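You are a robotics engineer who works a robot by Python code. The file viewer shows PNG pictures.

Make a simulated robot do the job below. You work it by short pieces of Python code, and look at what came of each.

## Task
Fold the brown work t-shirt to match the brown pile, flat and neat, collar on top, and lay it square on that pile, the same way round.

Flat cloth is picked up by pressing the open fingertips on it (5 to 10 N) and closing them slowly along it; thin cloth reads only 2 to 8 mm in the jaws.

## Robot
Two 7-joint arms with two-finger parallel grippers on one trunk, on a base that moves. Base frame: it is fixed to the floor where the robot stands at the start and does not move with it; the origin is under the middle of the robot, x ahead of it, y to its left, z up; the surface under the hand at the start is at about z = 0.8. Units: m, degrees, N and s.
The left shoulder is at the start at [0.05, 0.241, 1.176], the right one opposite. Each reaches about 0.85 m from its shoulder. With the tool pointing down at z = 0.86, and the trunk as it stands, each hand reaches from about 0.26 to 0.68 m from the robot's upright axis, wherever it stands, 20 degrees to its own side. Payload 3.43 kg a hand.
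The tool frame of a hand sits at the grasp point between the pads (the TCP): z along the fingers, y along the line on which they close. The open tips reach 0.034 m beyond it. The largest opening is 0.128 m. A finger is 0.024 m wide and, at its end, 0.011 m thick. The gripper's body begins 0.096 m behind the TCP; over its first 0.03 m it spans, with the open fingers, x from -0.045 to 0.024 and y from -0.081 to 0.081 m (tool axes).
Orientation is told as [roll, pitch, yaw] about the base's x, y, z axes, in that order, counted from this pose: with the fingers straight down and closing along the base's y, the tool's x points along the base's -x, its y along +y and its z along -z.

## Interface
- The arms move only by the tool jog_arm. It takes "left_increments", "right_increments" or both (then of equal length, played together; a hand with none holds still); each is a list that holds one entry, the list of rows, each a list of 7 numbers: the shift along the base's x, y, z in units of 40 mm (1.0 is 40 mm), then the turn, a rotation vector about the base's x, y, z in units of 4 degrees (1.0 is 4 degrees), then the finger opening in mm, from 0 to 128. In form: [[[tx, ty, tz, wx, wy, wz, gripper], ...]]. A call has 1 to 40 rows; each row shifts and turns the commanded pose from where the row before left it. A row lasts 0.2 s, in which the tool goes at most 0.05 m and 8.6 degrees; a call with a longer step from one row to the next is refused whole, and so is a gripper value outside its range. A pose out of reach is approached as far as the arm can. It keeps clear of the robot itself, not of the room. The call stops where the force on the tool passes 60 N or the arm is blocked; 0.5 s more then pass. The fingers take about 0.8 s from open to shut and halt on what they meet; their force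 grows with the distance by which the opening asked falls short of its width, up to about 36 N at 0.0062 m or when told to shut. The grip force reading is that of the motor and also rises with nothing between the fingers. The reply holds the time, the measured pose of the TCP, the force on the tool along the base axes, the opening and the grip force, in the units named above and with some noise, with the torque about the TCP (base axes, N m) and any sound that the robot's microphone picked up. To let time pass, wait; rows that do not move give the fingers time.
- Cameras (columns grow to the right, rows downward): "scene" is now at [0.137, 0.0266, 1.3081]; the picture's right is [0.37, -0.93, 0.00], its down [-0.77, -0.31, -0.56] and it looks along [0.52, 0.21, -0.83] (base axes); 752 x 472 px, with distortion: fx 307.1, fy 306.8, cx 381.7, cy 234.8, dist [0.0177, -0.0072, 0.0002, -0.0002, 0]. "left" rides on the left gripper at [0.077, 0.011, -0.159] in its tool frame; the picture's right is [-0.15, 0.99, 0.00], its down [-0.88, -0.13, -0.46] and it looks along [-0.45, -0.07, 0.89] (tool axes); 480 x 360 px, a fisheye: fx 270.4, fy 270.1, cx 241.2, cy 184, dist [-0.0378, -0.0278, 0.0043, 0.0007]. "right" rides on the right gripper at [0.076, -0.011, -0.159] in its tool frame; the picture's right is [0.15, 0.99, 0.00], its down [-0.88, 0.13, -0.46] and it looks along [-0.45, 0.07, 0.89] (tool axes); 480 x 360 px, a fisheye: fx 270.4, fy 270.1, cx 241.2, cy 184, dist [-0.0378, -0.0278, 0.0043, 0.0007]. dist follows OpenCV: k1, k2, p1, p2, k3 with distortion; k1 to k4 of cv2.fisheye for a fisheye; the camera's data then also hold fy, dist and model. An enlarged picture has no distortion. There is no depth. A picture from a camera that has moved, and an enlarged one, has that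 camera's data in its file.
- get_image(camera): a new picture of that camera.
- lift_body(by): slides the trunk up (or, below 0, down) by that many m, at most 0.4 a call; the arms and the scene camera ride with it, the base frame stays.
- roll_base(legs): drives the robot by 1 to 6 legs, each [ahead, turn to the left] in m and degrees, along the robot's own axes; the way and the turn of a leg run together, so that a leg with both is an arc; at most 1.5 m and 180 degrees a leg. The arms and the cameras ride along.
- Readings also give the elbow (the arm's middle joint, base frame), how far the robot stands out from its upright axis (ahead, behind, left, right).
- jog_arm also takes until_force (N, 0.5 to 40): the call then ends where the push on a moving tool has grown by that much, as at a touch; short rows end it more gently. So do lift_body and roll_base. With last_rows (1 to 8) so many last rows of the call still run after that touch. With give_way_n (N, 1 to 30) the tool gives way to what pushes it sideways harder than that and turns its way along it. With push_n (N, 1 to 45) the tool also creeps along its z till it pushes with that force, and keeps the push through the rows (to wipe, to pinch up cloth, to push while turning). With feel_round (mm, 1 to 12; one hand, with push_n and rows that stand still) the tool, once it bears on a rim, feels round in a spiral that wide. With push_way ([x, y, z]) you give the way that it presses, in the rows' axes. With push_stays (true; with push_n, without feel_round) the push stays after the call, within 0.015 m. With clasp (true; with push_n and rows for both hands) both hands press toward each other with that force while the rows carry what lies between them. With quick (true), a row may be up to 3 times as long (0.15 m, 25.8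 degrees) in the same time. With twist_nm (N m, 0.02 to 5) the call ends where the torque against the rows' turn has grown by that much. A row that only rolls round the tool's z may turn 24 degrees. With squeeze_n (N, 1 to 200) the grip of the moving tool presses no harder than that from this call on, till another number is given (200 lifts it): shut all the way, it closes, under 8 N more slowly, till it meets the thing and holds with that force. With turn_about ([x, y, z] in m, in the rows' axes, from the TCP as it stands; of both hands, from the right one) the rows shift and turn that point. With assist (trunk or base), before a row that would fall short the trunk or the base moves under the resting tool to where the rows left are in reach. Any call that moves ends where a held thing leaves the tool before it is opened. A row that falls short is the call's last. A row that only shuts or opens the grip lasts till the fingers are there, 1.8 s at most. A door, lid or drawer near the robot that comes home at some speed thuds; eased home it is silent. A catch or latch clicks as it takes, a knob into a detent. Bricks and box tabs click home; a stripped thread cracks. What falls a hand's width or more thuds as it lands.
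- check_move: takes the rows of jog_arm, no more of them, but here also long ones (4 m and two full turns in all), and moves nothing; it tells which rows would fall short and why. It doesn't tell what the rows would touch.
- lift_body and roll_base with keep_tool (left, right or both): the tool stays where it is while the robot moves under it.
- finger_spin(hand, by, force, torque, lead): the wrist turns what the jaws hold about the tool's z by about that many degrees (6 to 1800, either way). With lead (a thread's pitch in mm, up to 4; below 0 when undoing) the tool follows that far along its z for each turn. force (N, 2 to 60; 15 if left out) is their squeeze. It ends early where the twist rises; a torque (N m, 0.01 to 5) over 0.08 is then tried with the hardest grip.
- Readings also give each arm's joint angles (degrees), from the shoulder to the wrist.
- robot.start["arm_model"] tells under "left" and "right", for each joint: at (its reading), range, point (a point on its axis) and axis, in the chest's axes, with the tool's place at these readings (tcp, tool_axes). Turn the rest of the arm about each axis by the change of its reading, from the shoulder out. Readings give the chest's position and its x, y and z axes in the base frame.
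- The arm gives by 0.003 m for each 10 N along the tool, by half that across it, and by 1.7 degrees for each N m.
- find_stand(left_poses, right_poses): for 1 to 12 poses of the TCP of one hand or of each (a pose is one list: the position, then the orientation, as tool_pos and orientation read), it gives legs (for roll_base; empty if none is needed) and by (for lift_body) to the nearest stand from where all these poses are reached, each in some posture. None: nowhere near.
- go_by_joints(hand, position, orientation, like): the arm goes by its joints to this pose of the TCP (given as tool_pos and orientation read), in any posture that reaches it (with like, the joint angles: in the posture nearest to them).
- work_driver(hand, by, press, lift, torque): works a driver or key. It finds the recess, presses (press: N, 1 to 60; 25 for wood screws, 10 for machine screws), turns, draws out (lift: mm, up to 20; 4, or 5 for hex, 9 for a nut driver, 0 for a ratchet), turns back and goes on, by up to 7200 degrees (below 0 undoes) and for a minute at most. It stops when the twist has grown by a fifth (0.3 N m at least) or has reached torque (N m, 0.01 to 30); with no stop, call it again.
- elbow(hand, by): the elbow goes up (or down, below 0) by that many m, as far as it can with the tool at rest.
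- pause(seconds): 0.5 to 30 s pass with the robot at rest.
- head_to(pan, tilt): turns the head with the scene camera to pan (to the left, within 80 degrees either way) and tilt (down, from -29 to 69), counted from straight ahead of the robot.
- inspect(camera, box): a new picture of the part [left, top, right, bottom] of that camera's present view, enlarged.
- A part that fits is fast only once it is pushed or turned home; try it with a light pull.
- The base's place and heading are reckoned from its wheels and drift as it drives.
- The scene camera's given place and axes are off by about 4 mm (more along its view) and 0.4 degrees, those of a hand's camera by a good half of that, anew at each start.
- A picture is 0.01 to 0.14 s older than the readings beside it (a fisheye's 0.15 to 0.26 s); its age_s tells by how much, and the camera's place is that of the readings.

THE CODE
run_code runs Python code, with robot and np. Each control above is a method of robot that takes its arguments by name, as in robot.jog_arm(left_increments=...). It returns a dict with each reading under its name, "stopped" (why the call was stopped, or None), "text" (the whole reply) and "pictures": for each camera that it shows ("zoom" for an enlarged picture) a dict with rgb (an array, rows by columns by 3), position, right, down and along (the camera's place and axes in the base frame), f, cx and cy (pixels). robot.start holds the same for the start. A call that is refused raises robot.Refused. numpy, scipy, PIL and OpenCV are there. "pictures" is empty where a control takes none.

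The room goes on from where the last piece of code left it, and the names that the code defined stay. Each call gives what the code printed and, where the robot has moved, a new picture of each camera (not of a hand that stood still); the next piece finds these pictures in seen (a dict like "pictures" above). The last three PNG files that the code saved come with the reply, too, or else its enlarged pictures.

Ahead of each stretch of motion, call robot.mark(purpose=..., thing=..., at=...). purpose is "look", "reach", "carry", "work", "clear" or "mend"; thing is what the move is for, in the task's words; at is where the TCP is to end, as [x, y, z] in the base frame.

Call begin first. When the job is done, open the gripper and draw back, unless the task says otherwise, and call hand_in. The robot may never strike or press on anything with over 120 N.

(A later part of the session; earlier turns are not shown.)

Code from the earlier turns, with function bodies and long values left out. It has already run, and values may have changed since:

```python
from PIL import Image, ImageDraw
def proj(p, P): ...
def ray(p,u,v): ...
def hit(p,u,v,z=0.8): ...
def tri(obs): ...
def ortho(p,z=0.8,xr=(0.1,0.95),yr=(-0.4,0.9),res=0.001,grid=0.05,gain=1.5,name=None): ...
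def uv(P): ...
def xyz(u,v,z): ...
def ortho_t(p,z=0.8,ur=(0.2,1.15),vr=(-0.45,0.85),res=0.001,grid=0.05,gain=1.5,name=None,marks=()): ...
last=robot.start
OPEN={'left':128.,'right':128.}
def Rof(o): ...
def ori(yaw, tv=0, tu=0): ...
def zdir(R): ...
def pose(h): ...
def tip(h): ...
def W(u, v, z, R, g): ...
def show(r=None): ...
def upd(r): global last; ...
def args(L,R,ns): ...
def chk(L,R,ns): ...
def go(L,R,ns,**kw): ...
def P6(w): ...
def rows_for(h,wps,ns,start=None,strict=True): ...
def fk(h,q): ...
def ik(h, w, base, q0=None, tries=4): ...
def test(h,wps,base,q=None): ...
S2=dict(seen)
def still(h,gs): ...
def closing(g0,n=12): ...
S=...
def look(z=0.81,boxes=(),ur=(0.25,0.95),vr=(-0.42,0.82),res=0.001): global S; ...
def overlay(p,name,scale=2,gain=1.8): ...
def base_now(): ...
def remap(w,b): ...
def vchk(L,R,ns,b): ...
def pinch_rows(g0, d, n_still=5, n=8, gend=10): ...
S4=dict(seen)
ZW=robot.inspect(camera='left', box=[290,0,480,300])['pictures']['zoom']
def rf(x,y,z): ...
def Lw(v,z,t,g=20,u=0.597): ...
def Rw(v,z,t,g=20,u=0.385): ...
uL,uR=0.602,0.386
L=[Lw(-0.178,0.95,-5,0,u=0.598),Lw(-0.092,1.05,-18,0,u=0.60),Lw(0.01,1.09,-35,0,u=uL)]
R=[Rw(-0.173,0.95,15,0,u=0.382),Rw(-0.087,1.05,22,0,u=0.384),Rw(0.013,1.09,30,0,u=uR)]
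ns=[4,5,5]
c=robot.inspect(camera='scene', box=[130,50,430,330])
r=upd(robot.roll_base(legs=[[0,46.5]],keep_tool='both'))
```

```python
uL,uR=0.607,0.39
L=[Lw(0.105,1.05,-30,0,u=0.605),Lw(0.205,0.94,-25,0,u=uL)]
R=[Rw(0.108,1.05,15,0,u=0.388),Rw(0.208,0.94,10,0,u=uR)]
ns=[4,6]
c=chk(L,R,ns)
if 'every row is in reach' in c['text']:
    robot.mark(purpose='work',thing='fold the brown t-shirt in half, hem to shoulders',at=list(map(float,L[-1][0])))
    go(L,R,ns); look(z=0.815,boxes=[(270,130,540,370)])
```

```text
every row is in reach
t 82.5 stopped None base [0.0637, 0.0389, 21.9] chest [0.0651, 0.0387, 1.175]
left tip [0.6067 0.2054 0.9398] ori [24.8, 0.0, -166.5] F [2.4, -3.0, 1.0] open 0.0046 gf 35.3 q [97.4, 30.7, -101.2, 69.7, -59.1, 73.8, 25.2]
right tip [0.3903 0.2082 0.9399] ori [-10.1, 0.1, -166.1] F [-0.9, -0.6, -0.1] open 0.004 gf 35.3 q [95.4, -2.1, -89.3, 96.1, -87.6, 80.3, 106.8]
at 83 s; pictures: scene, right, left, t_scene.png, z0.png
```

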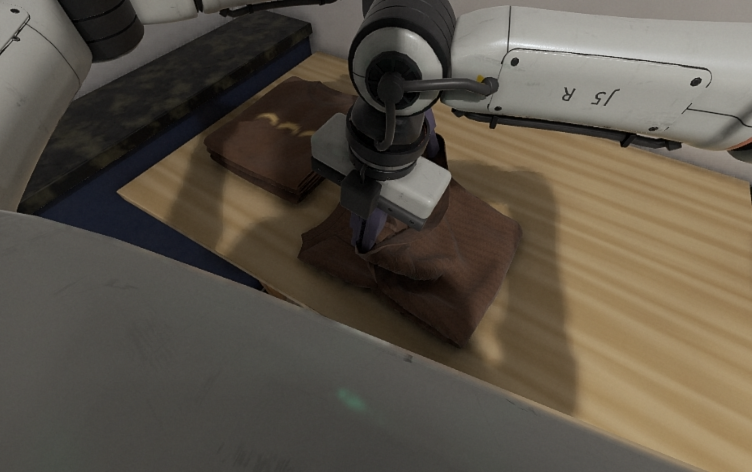

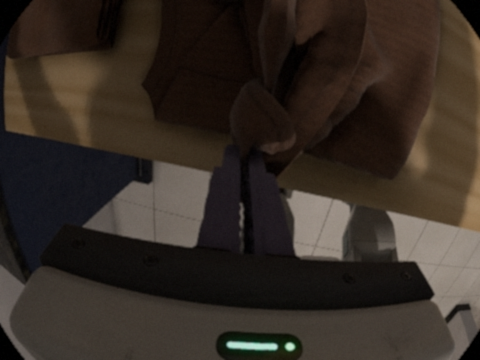

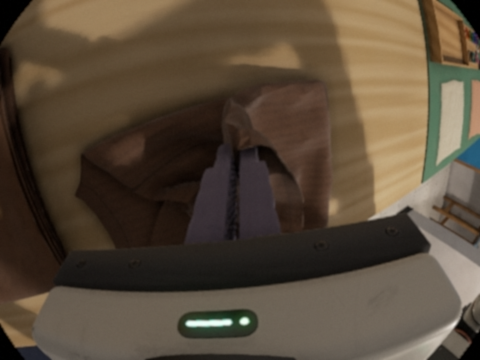

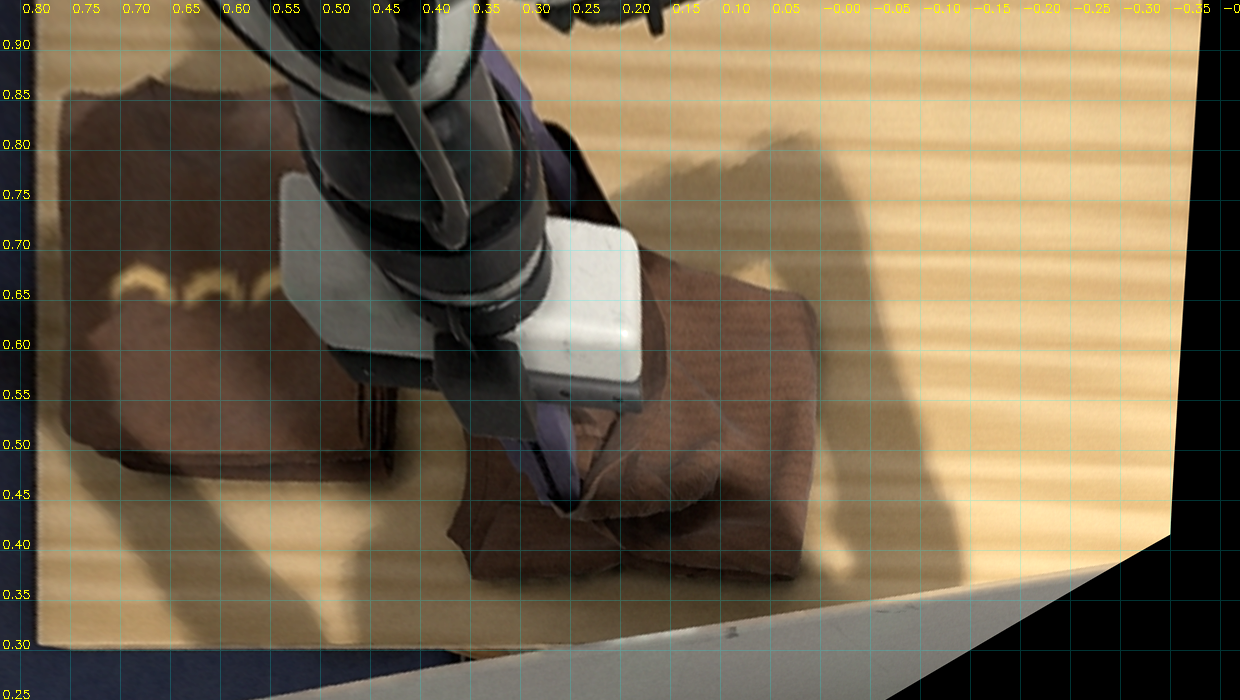

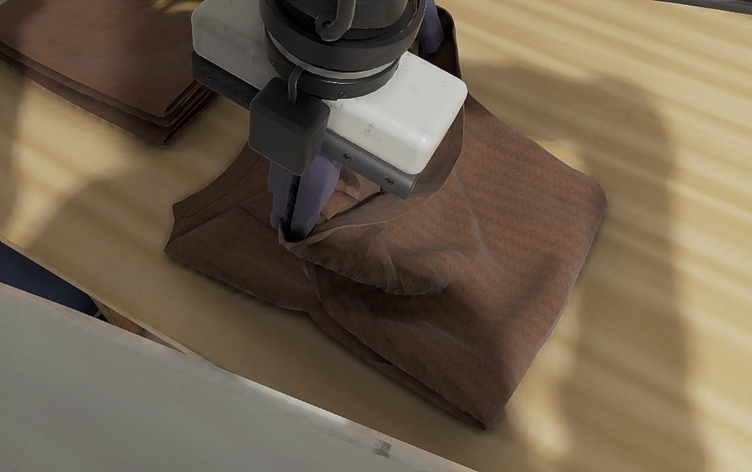

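```python
L=[Lw(0.257,0.89,-24,0,u=0.608),Lw(0.287,0.85,-22,0,u=0.608)]
R=[Rw(0.257,0.89,11,0,u=0.388),Rw(0.287,0.85,14,0,u=0.387)]
ns=[3,4]
c=chk(L,R,ns)
if 'every row is in reach' in c['text']:
    robot.mark(purpose='work',thing='fold the brown t-shirt in half, hem to shoulders',at=list(map(float,L[-1][0])))
    go(L,R,ns); look(z=0.82,boxes=[(270,130,540,370)])
    z=robot.inspect(camera='right', box=[100,0,440,230])['pictures']['zoom']; Image.fromarray(z['rgb']).save('b.png')
```

```text
every row is in reach
t 84.8 stopped None base [0.0637, 0.0389, 21.9] chest [0.065, 0.0386, 1.175]
left tip [0.6077 0.2868 0.8504] ori [22.2, 0.3, -165.9] F [2.6, -3.6, 0.8] open 0.0046 gf 35.5 q [89.9, 35.0, -105.1, 63.8, -61.1, 69.7, 13.2]
right tip [0.3865 0.2861 0.8503] ori [-13.9, -0.4, -166.5] F [0.1, -1.7, 0.3] open 0.004 gf 36.0 q [85.5, -13.7, -97.3, 80.4, -96.3, 69.5, 104.0]
at 85 s; pictures: scene, right, left, t_scene.png, z0.png, b.png
```

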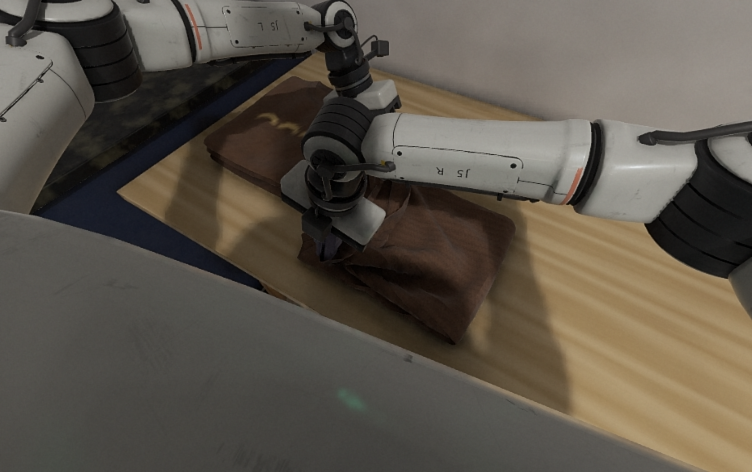

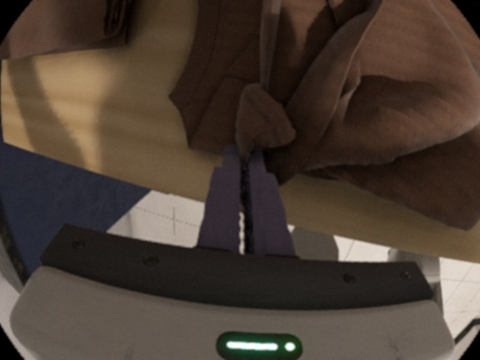

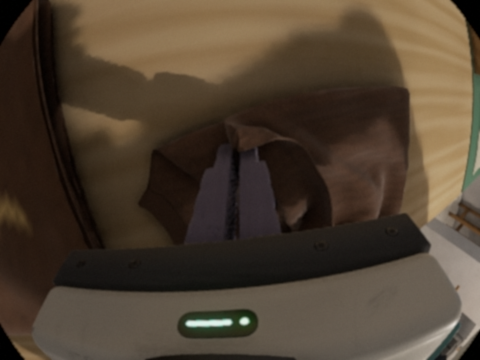

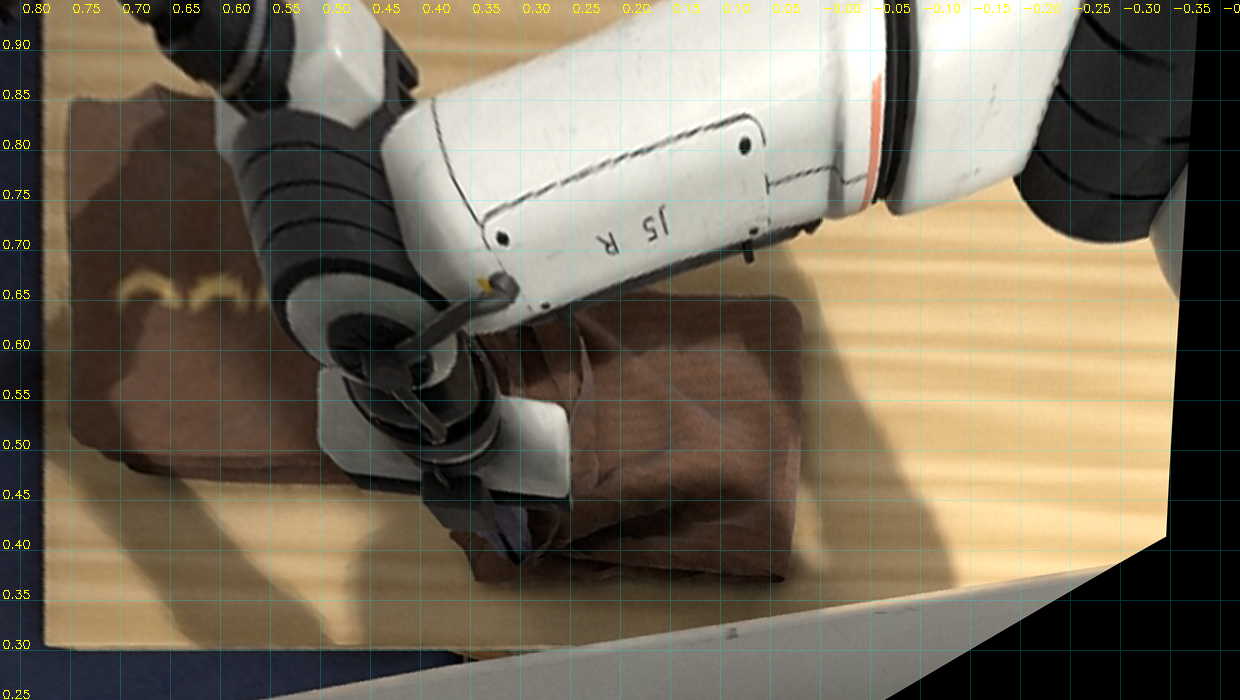

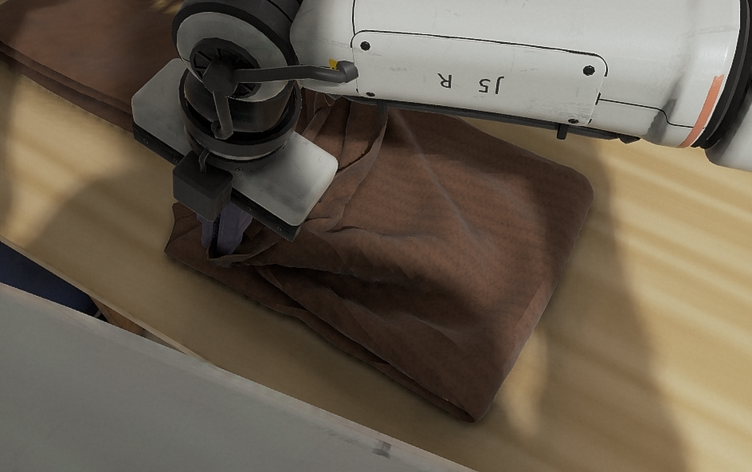

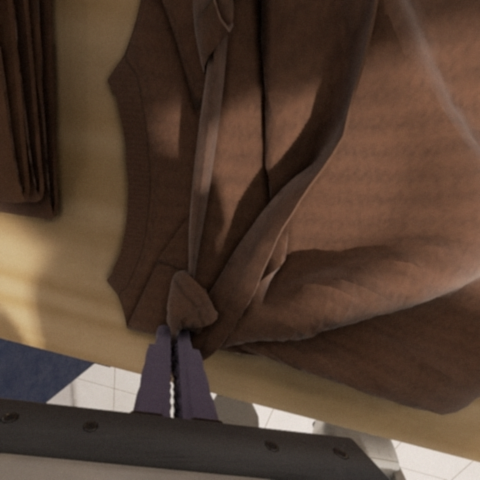

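```python
L=[Lw(0.292,0.836,-22,0,u=0.608),Lw(0.292,0.836,-22,22,u=0.608),Lw(0.325,0.829,-13,22,u=0.609),Lw(0.358,0.83,-5,22,u=0.61),Lw(0.355,0.88,-3,40,u=0.61)]
R=[Rw(0.289,0.836,15,0,u=0.385),Rw(0.289,0.836,15,22,u=0.385),Rw(0.322,0.829,23,22,u=0.383),Rw(0.355,0.83,31,22,u=0.381),Rw(0.345,0.88,28,40,u=0.385)]
ns=[2,1,3,3,3]
a=args(L,R,ns)
a['left_increments'][0][2]=[0,0,0,0,0,0,22.]; a['right_increments'][0][2]=[0,0,0,0,0,0,22.]
t=robot.check_move(**a)['text']; print(t)
if 'every row is in reach' in t:
    robot.mark(purpose='clear',thing='let go of the hem and smooth its edge',at=list(map(float,L[-1][0])))
    upd(robot.jog_arm(**a)); OPEN['left']=40; OPEN['right']=40
    look(z=0.82,boxes=[(270,130,540,370)])
    z=robot.inspect(camera='right', box=[140,0,480,250])['pictures']['zoom']; Image.fromarray(z['rgb']).save('b.png')
```

```text
every row is in reach
t 88.4 stopped None base [0.0637, 0.039, 21.9] chest [0.0651, 0.0387, 1.175]
left tip [0.6105 0.3545 0.8804] ori [3.2, -0.6, -166.2] F [1.3, -0.5, -0.5] open 0.0397 gf 0.1 q [98.5, 32.2, -111.7, 64.5, -72.6, 77.3, 20.2]
right tip [0.385  0.3458 0.8802] ori [-28.1, 0.2, -166.3] F [0.3, -1.2, -0.1] open 0.0399 gf 0.0 q [83.7, -13.1, -94.5, 81.9, -103.5, 58.9, 106.3]
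at 89 s; pictures: scene, right, left, t_scene.png, z0.png, b.png
```

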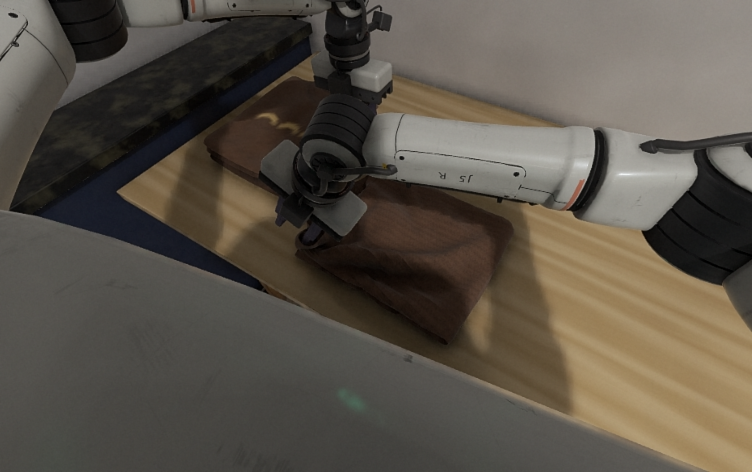

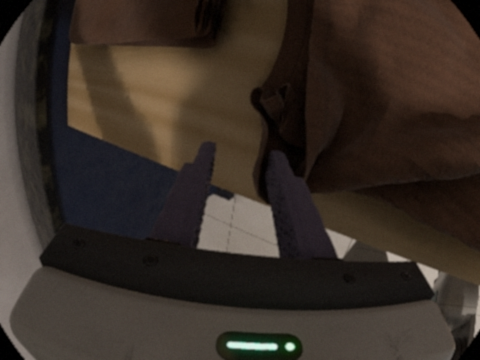

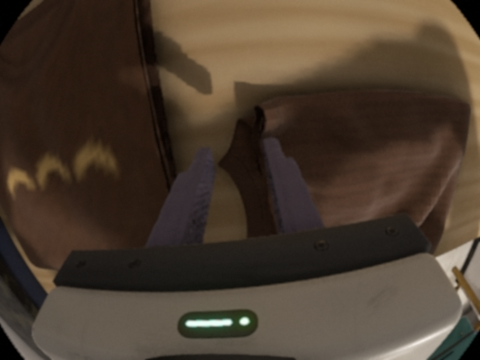

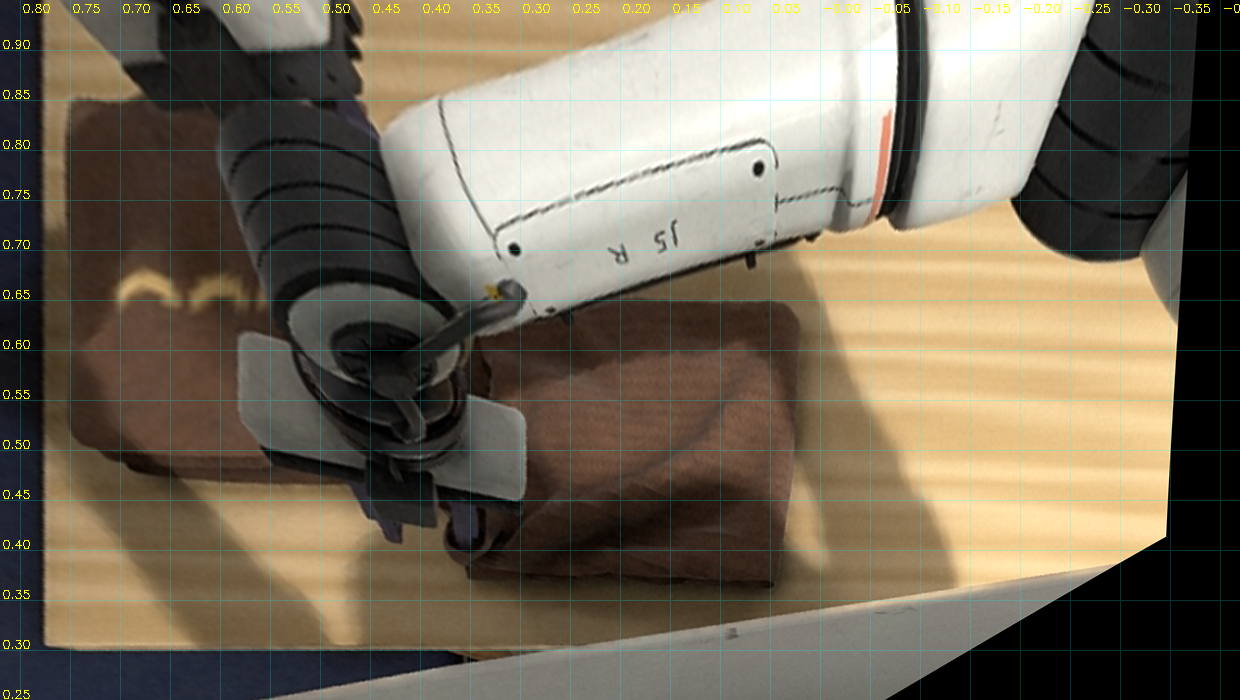

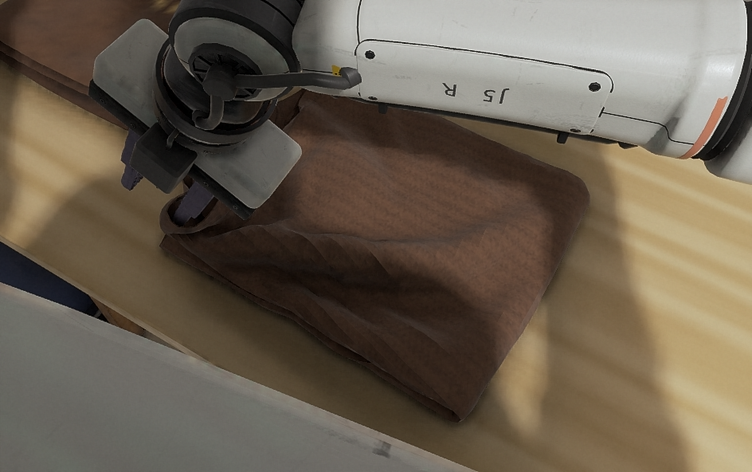

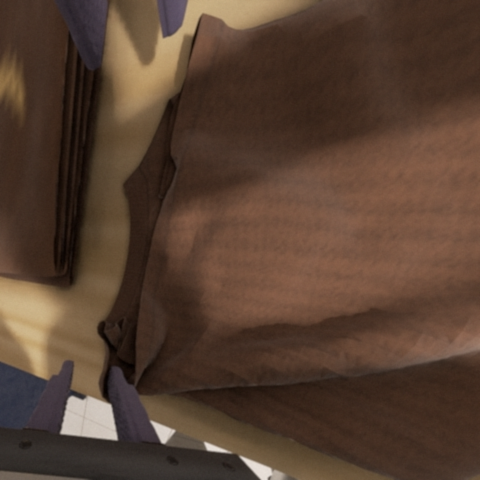

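```python
a=robot.inspect(camera='scene', box=[270,195,370,275]); b=robot.inspect(camera='right', box=[200,60,360,220]); c=robot.inspect(camera='left', box=[190,70,480,290])
```

```text
at 89 s; pictures: 133_zoom.png, 134_zoom.png, 135_zoom.png
```

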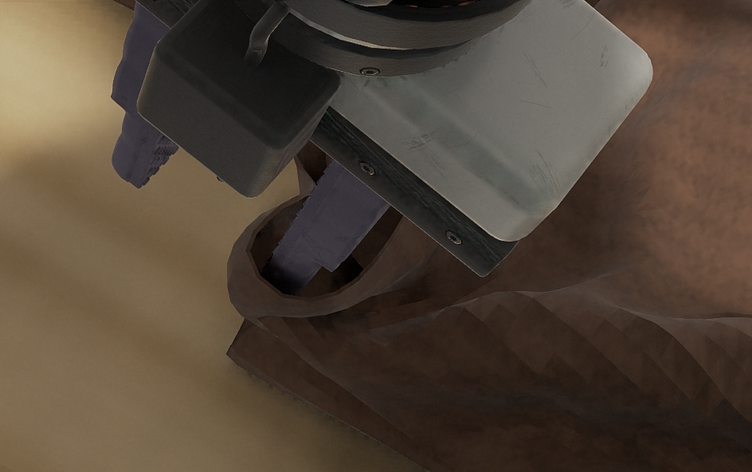

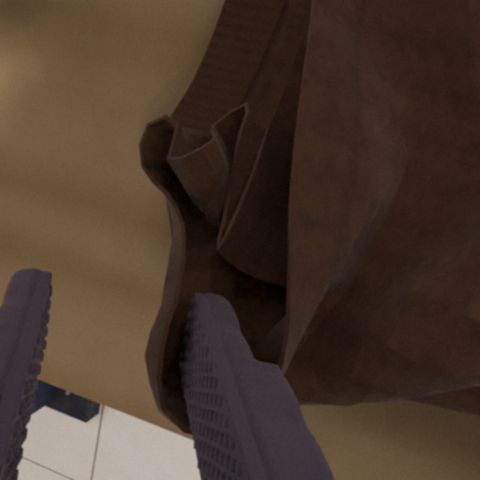

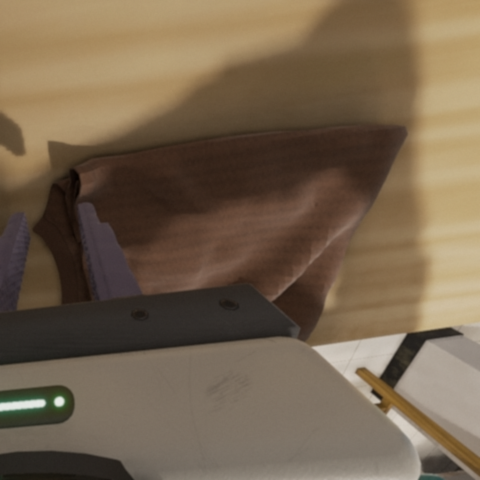

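```python
L=[Lw(0.32,0.915,-3,44,u=0.61)]
R=[Rw(0.322,0.898,24,40,u=0.385),Rw(0.303,0.935,19,40,u=0.385)]
L=[Lw(0.335,0.895,-3,42,u=0.61),Lw(0.305,0.92,-3,44,u=0.61)]
c=chk(L,R,[3,3])
robot.mark(purpose='mend',thing='free the finger from the hem of the brown t-shirt',at=list(map(float,R[-1][0])))
go(L,R,[3,3]); look(z=0.82,boxes=[(270,130,540,370)])
z=robot.inspect(camera='right', box=[140,0,480,250])['pictures']['zoom']; Image.fromarray(z['rgb']).save('b.png')
```

```text
every row is in reach
t 90.6 stopped None base [0.0637, 0.039, 21.9] chest [0.0651, 0.0387, 1.1752]
left tip [0.6103 0.3055 0.9202] ori [2.7, 0.4, -166.2] F [2.3, 0.4, -1.3] open 0.0426 gf 0.0 q [103.7, 28.9, -111.9, 69.2, -71.0, 78.8, 27.8]
right tip [0.3854 0.3021 0.9356] ori [-18.9, -0.1, -166.4] F [-0.2, -1.4, 1.0] open 0.0399 gf 0.0 q [91.9, -12.1, -88.8, 83.6, -93.0, 72.7, 105.0]
at 91 s; pictures: scene, right, left, t_scene.png, z0.png, b.png
```

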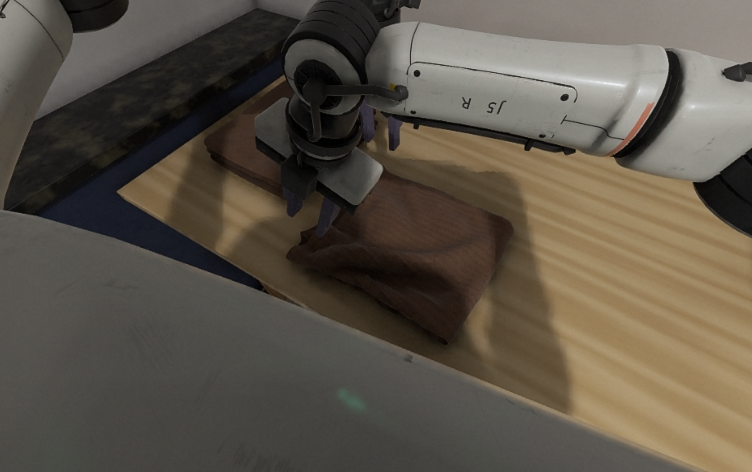

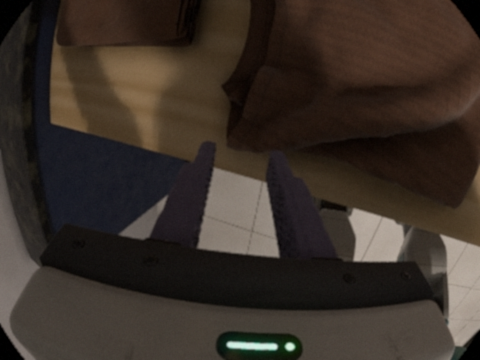

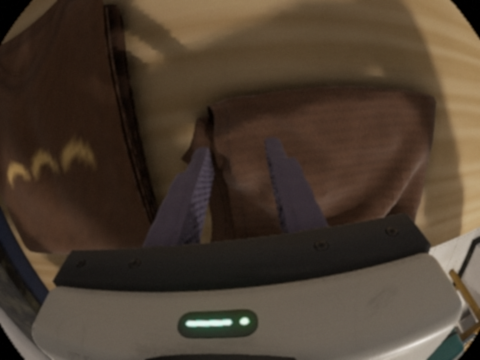

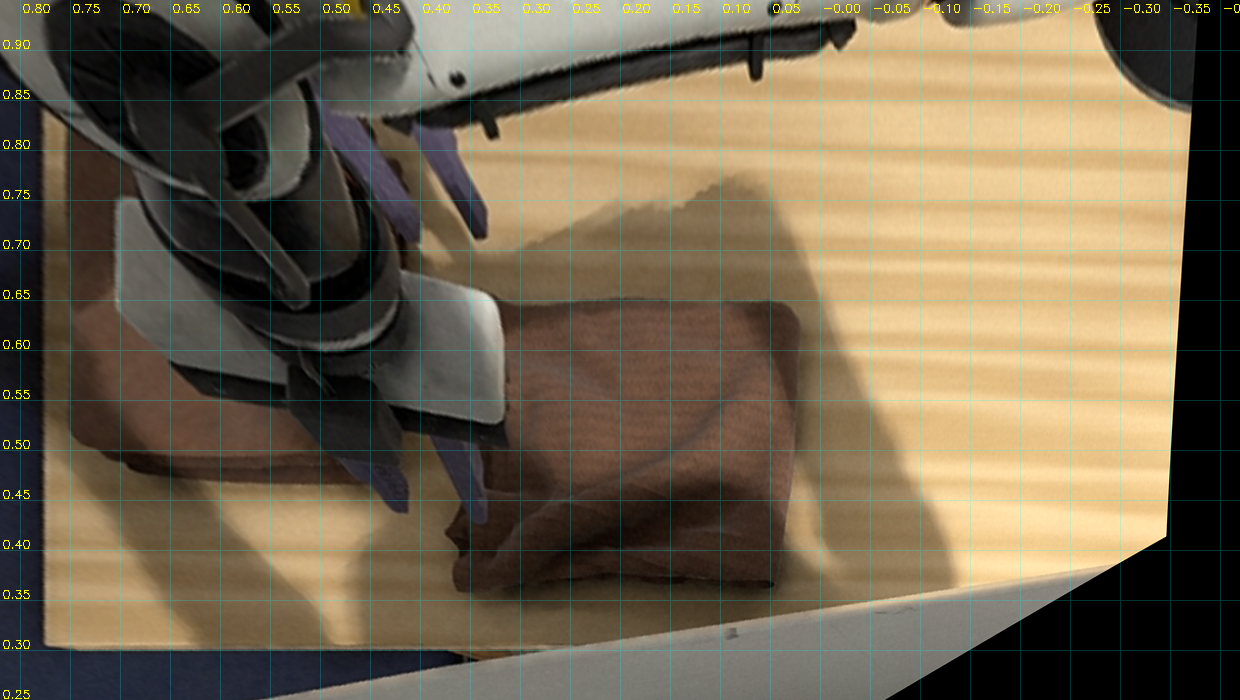

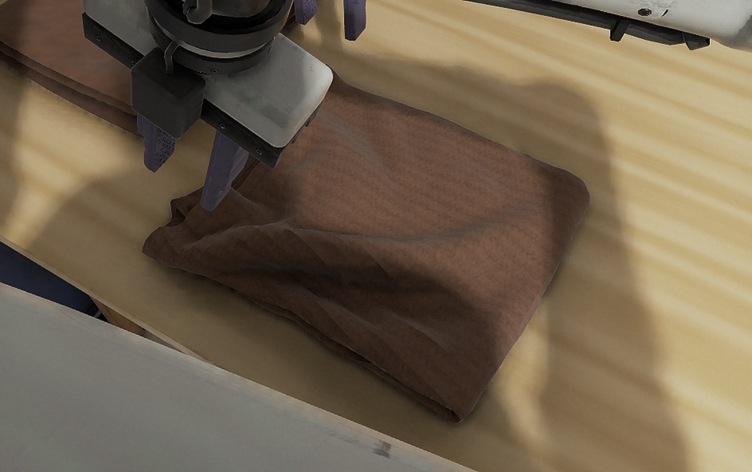

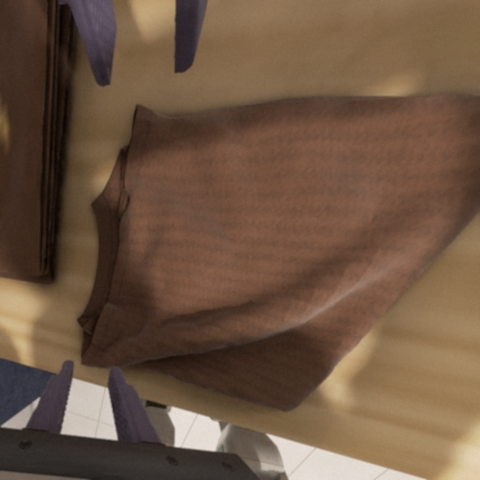

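```python
nb=(0.1496,-0.0175,-11.9)
def torob(P,b,vec=False):
    q=uv(P); c,s=np.cos(np.radians(b[2])),np.sin(np.radians(b[2])); d=q[:2]-(0 if vec else np.array(b[:2]))
    return np.array([c*d[0]+s*d[1],-s*d[0]+c*d[1],q[2]])
o=torob(ZW['position'],nb)
for (pa,pb) in [((372,555),(700,222)),((400,595),(738,245))]:
    d1=torob(ray(ZW,pa[0]/1.6,pa[1]/1.6),nb,True); d2=torob(ray(ZW,pb[0]/1.6,pb[1]/1.6),nb,True)
    A=np.array([[d1[0],-d2[0]],[d1[2],-d2[2]],[d1[1],d2[1]]]); t=np.linalg.lstsq(A,np.array([0,0,-2*o[1]]),rcond=None)[0]
    print('waist',o+t[0]*d1,o+t[1]*d2)
# counter front top edge, from two stands
Sa=S2['scene']; Sb=S
print('counter corner',uv(tri([(Sa,256,19),(S4['scene'],130,58)])[0]))
for z in (0.85,0.9,0.95): print(z,uv(hit(Sa,256,19,z)),uv(hit(Sa,0,197,z)),uv(hit(S4['scene'],130,58,z)))
print(base_now())
```

```text
waist [0.036  0.1558 0.797 ] [ 0.0357 -0.1558  0.7975]
waist [-0.016   0.1733  0.8228] [-0.0063 -0.172   0.8045]
counter corner [1.0754 0.8481 0.8584]
0.85 [1.0958 0.8664 0.85  ] [0.2361 0.8634 0.85  ] [1.0876 0.8612 0.85  ]
0.9 [0.9909 0.7745 0.9   ] [0.2252 0.7719 0.9   ] [1.0002 0.7649 0.9   ]
0.95 [0.886  0.6826 0.95  ] [0.2144 0.6803 0.95  ] [0.9128 0.6687 0.95  ]
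(np.float64(0.07112436664040919), np.float64(0.02280382577552829), np.float64(8.199999999999998), 1.1752)
at 91 s; pictures: none, as the robot has not moved
```

```python
cz=last['chest position'][2]
bC=(0.04,0.30,-47,cz); bD=(0.085,0.30,20,cz)
L=[Lw(0.04,0.87,8,u=0.61),Lw(0.04,0.80,8,u=0.61),Lw(0.06,0.80,8,u=0.61),Lw(0.12,0.95,0,u=0.61),Lw(0.20,1.12,-25,u=0.61),Lw(0.25,1.23,-40,u=0.61)]
R=[Rw(0.06,0.87,8,u=0.40),Rw(0.06,0.80,8,u=0.40),Rw(0.085,0.80,8,u=0.40),Rw(0.13,0.95,0,u=0.40),Rw(0.20,1.12,-10,u=0.40),Rw(0.25,1.23,-20,u=0.40)]
print(vchk(L,R,[6,1,1,3,3,3],bC))
ql=test('left',L,bC); qr=test('right',R,bC)
def Lp(u,z,t,g=20,v=0.68,yaw=270): return W(u,v,z,ori(yaw,t,0),g)
def Rp(u,z,t,g=20,v=0.47,yaw=-90): return W(u,v,z,ori(yaw,t,0),g)
L=[Lp(0.62,1.24,45),Lp(0.80,1.22,55),Lp(0.70,1.10,45),Lp(0.56,0.96,45),Lp(0.485,0.885,45),Lp(0.42,0.87,25)]
R=[Rp(0.62,1.24,45),Rp(0.80,1.22,55),Rp(0.70,1.10,45),Rp(0.56,0.96,45),Rp(0.485,0.885,45),Rp(0.42,0.87,25)]
print(vchk(L,R,[8,3,3,3,2,2],bD))
ql=test('left',L,bD,ql); qr=test('right',R,bD,qr)
```

```text
right hand would fall short: row 12, 13, 14, 15, 16, 17 (row 12: the arm would meet the robot's body; short by 0.007 m and 0.0 degrees; no clear posture reaches the last pose from here; with assist the robot looks for a place from which the rows are in reach)
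left [0.61 0.04 0.87] err 0.0 [ 100.   21. -122.   56.  -68.   81.   76.] elbow [0.52 0.28 1.22]
left [0.61 0.04 0.8 ] err 0.0 [  92.   19. -123.   51.  -69.   75.   75.] elbow [0.52 0.27 1.18]
left [0.61 0.06 0.8 ] err 0.0 [  94.   23. -124.   58.  -70.   73.   77.] elbow [0.53 0.29 1.19]
left [0.61 0.12 0.95] err 0.0 [ 114.   45. -118.   85.  -72.   81.   82.] elbow [0.55 0.41 1.26]
left [0.61 0.2  1.12] err 0.0 [ 132.   75. -105.  100.  -67.   89.   76.] elbow [0.52 0.57 1.24]
left [0.61 0.25 1.23] err 0.0 [142.  82. -96.  94. -61.  97.  72.] elbow [0.5  0.61 1.22]
right [0.4  0.06 0.87] err 0.0 [ 86.  -2. -92.  75. -87.  83.  29.] elbow [ 0.13 -0.11  1.15]
right [0.4  0.06 0.8 ] err 0.0 [ 79.  -3. -96.  71. -91.  77.  27.] elbow [ 0.13 -0.1   1.12]
right [0.4   0.085 0.8  ] err 0.0 [ 79.  -5. -97.  72. -92.  77.  30.] elbow [ 0.14 -0.09  1.12]
right [0.4  0.13 0.95] err 0.0 [ 96. -13. -88.  76. -84.  92.  42.] elbow [ 0.16 -0.06  1.21]
right [0.4  0.2  1.12] err 25.5 [132. -21. -90.  67. -55.  92.  41.] elbow [0.13 0.04 1.37]
right [0.4  0.25 1.23] err 71.3 [154. -21. -90.  62. -43.  93.  36.] elbow [0.08 0.1  1.43]
every row is in reach
left [0.62 0.68 1.24] err 0.0 [ 130.   41. -101.   85.  -81.   67.  117.] elbow [0.17 0.79 1.33]
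left [0.8  0.68 1.22] err 0.0 [113.  16. -99.  43. -81.  50. 100.] elbow [0.29 0.7  1.29]
left [0.7  0.68 1.1 ] err 0.0 [ 114.   35. -107.   80.  -91.   50.  120.] elbow [0.23 0.78 1.28]
left [0.56 0.68 0.96] err 0.0 [ 103.   59. -110.  118. -125.   47.  145.] elbow [0.12 0.84 1.21]
left [0.485 0.68  0.885] err 0.0 [  92.   70. -114.  129. -146.   44.  155.] elbow [0.07 0.85 1.17]
left [0.42 0.68 0.87] err 0.0 [  99.   69. -113.  129. -116.   58.  138.] elbow [0.07 0.85 1.19]
right [0.62 0.47 1.24] err 0.0 [ 145.   -0. -114.   76.  -77.   84.   -4.] elbow [0.38 0.17 1.42]
right [0.8  0.47 1.22] err 0.0 [ 129.   -3. -125.   54.  -90.   68.  -16.] elbow [0.43 0.21 1.36]
right [0.7  0.47 1.1 ] err 0.0 [ 131.   -0. -125.   80.  -88.   69.    5.] elbow [0.44 0.19 1.37]
right [0.56 0.47 0.96] err 0.0 [ 124.   -9. -123.  103. -101.   75.   41.] elbow [0.44 0.24 1.33]
right [0.485 0.47  0.885] err 0.0 [ 111.  -17. -122.  106. -109.   84.   56.] elbow [0.44 0.29 1.27]
right [0.42 0.47 0.87] err 0.0 [ 107.  -10. -113.  107.  -99.   79.   48.] elbow [0.46 0.26 1.26]
at 91 s; pictures: scene
```

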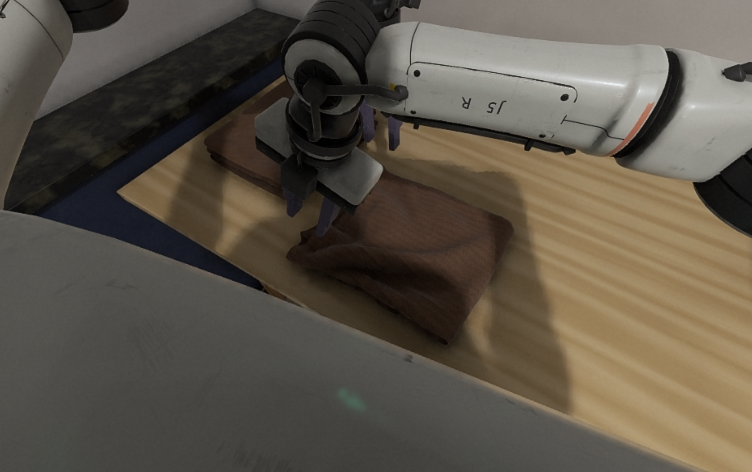

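```python
bC=(0.047,0.302,-42,cz)
L=[Lw(0.04,0.87,8,u=0.61),Lw(0.04,0.80,8,u=0.61),Lw(0.06,0.80,8,u=0.61),Lw(0.10,0.95,5,u=0.61),Lw(0.13,1.12,0,u=0.61),Lw(0.13,1.23,0,u=0.61)]
R=[Rw(0.06,0.87,8,u=0.40),Rw(0.06,0.80,8,u=0.40),Rw(0.085,0.80,8,u=0.40),Rw(0.11,0.95,8,u=0.40),Rw(0.13,1.12,8,u=0.40),Rw(0.13,1.23,8,u=0.40)]
t=vchk(L,R,[6,1,1,3,3,3],bC); print(t)
Lh=Lw(0.04,0.90,8,56,u=0.61); Rh=Rw(0.06,0.90,8,62,u=0.40)
L=[remap(Lh,bC)]; R=[remap(Rh,bC)]; print(uv(L[0][0]),uv(R[0][0]))
c=chk(L,R,[8])
if 'every row is in reach' in c['text'] and 'every row is in reach' in t:
    robot.mark(purpose='reach',thing='fold edge of the folded brown t-shirt',at=list(map(float,Lh[0])))
    go(L,R,[8])
    r=upd(robot.roll_base(legs=[[0,-93],[-0.28,0],[0,43]])); print(base_now())
    look(z=0.82)
```

```text
every row is in reach
[0.6364 0.2846 0.9337] [0.4866 0.1361 0.9337]
every row is in reach
t 92.7 stopped None base [0.0637, 0.039, 21.9] chest [0.0649, 0.0387, 1.1753]
left tip [0.6322 0.2881 0.8994] ori [-7.8, -0.2, -116.2] F [1.6, -0.6, -0.2] open 0.0546 gf 0.1 q [99.5, 12.0, -116.8, 47.2, -68.2, 86.3, 72.5]
right tip [0.4828 0.1397 0.8996] ori [-8.1, 0.2, -115.8] F [-1.1, -1.0, -0.2] open 0.0619 gf 0.0 q [89.1, 7.3, -90.4, 84.1, -84.2, 84.6, 34.4]
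t 100.8 stopped None base [-0.0224, 0.297, -29.0] chest [-0.0219, 0.2955, 1.1752]
left tip [0.606  0.0213 0.8992] ori [-7.8, -0.2, -167.6] F [0.1, -0.7, 1.4] open 0.0546 gf 0.1 q [99.4, 11.9, -116.7, 47.1, -68.3, 86.4, 72.3]
right tip [0.3976 0.0459 0.8992] ori [-8.1, 0.2, -167.2] F [-1.1, 0.4, 0.5] open 0.0619 gf 0.1 q [89.1, 7.2, -90.4, 84.0, -84.3, 84.6, 34.6]
(np.float64(0.048578229093541474), np.float64(0.2938552631111708), np.float64(-42.7), 1.1752)
at 101 s; pictures: scene, right, left, t_scene.png
```

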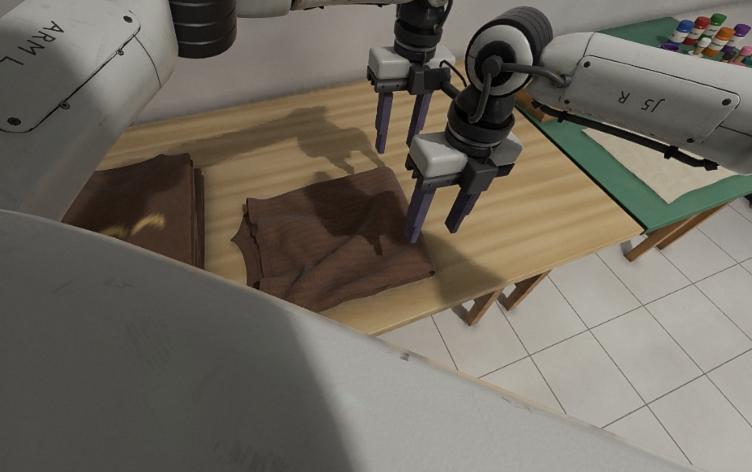

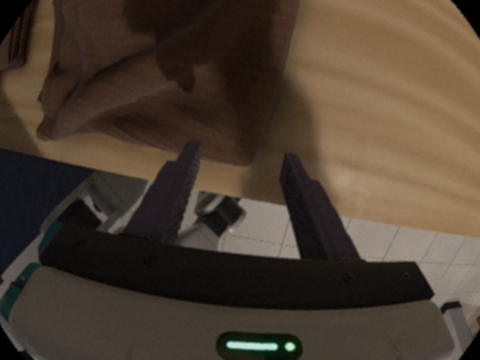

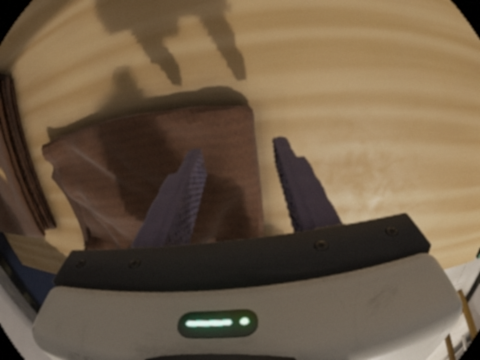

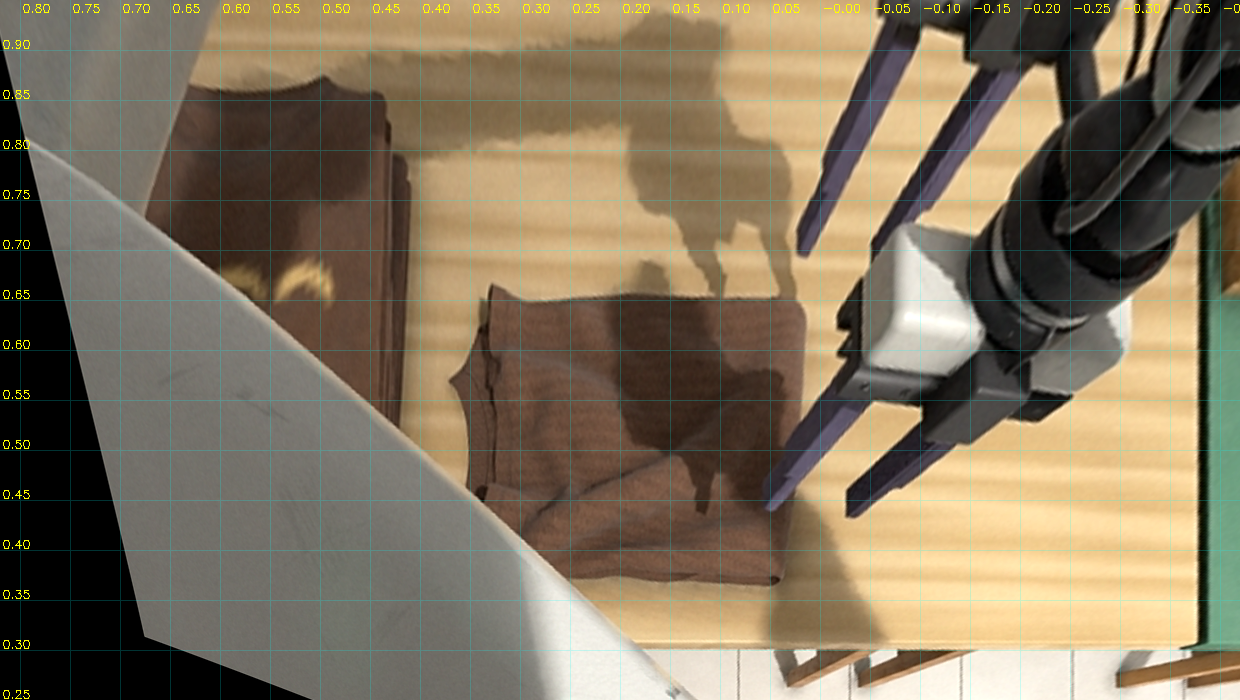

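```python
S7=dict(seen)
ortho_t(S7['right'],z=0.815,ur=(0.30,0.58),vr=(-0.06,0.42),res=0.0006,grid=0.02,name='t_right.png',gain=1.8)
ortho_t(S7['left'],z=0.815,ur=(0.45,0.73),vr=(-0.06,0.42),res=0.0006,grid=0.02,name='t_left.png',gain=1.8)
ZQ=robot.inspect(camera='scene', box=[215,150,455,325])['pictures']['zoom']; Image.fromarray(ZQ['rgb']).save('a.png')
print(uv(tri([(S7['left'],43,147),(S7['scene'],247,198)])[0]),uv(tri([(S7['left'],249,106),(S7['scene'],389,167)])[0]),uv(tri([(S7['right'],251,165),(S7['scene'],436,273)])[0]))
```

```text
[0.6439 0.3229 0.838 ] [0.6345 0.02   0.8295] [0.3646 0.0411 0.8246]
at 101 s; pictures: t_right.png, t_left.png, a.png
```

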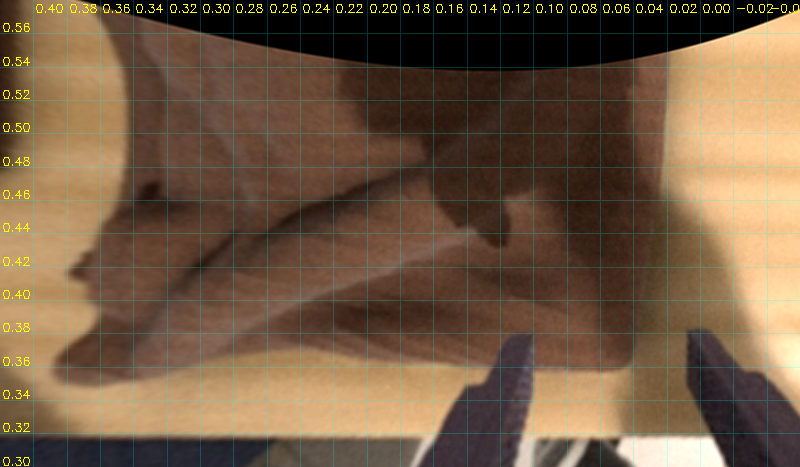

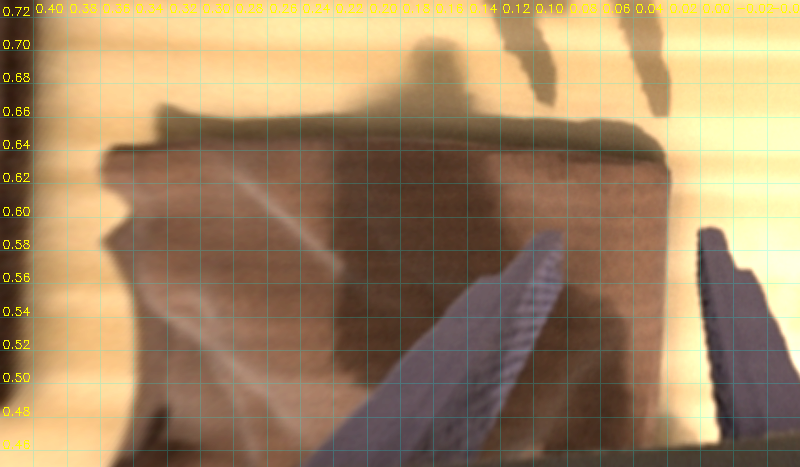

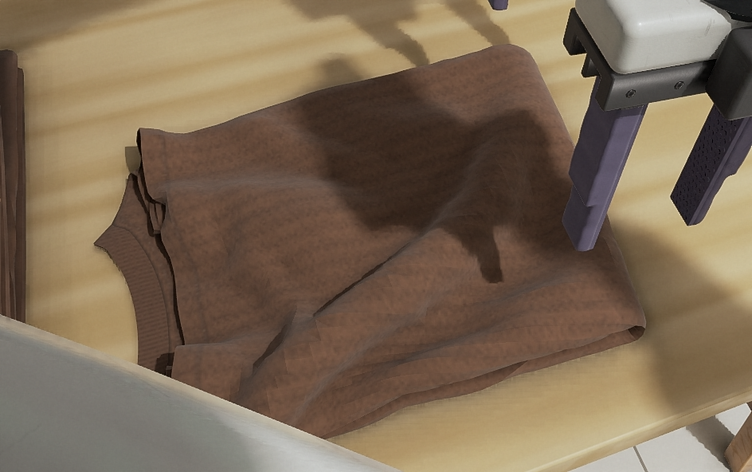

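```python
L=[Lw(0.0365,0.85,8,55,u=0.607),Lw(0.0365,0.811,8,55,u=0.607)]; R=[Rw(0.055,0.85,8,62,u=0.397),Rw(0.055,0.811,8,62,u=0.397)]
robot.mark(purpose='reach',thing='fold edge of the folded brown t-shirt',at=list(map(float,L[-1][0])))
go(L,R,[3,4])
robot.mark(purpose='work',thing='pinch the fold of the brown t-shirt',at=list(map(float,Lw(0.058,0.806,8,u=0.607)[0])))
upd(robot.jog_arm(left_increments=pinch_rows(55,(0,1),6,8,22),right_increments=pinch_rows(62,(0,1),6,8,22),push_n=8)); OPEN['left']=OPEN['right']=0
a=robot.inspect(camera='left', box=[130,50,350,215]); b=robot.inspect(camera='right', box=[130,50,350,215]); c=robot.inspect(camera='scene', box=[300,150,500,300])
```

```text
t 102.6 stopped None base [-0.0224, 0.2969, -29.0] chest [-0.0221, 0.2954, 1.1753]
left tip [0.6069 0.0367 0.8112] ori [-7.9, -0.2, -166.4] F [0.4, -1.3, 1.2] open 0.0546 gf 0.0 q [91.4, 13.3, -118.5, 48.3, -71.4, 78.0, 74.2]
right tip [0.3972 0.0546 0.8115] ori [-8.2, 0.1, -166.4] F [0.4, 0.1, 1.6] open 0.0619 gf 0.2 q [81.1, 5.4, -96.3, 81.3, -91.0, 77.1, 33.0]
t 106.8 stopped None base [-0.0224, 0.2969, -29.0] chest [-0.023, 0.2953, 1.1753]
left tip [0.6062 0.0613 0.8073] ori [-7.8, 0.2, -166.5] F [-0.9, -4.7, 7.8] open 0.0084 gf 16.6 q [93.1, 18.8, -119.6, 57.8, -73.2, 75.4, 77.6]
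right tip [0.3981 0.0838 0.8099] ori [-7.9, 0.2, -166.5] F [2.2, -0.9, 7.9] open 0.0088 gf 36.2 q [80.7, 2.2, -96.7, 81.8, -92.0, 76.8, 37.0]
at 107 s; pictures: scene, right, left, 154_zoom.png, 155_zoom.png, 156_zoom.png
```

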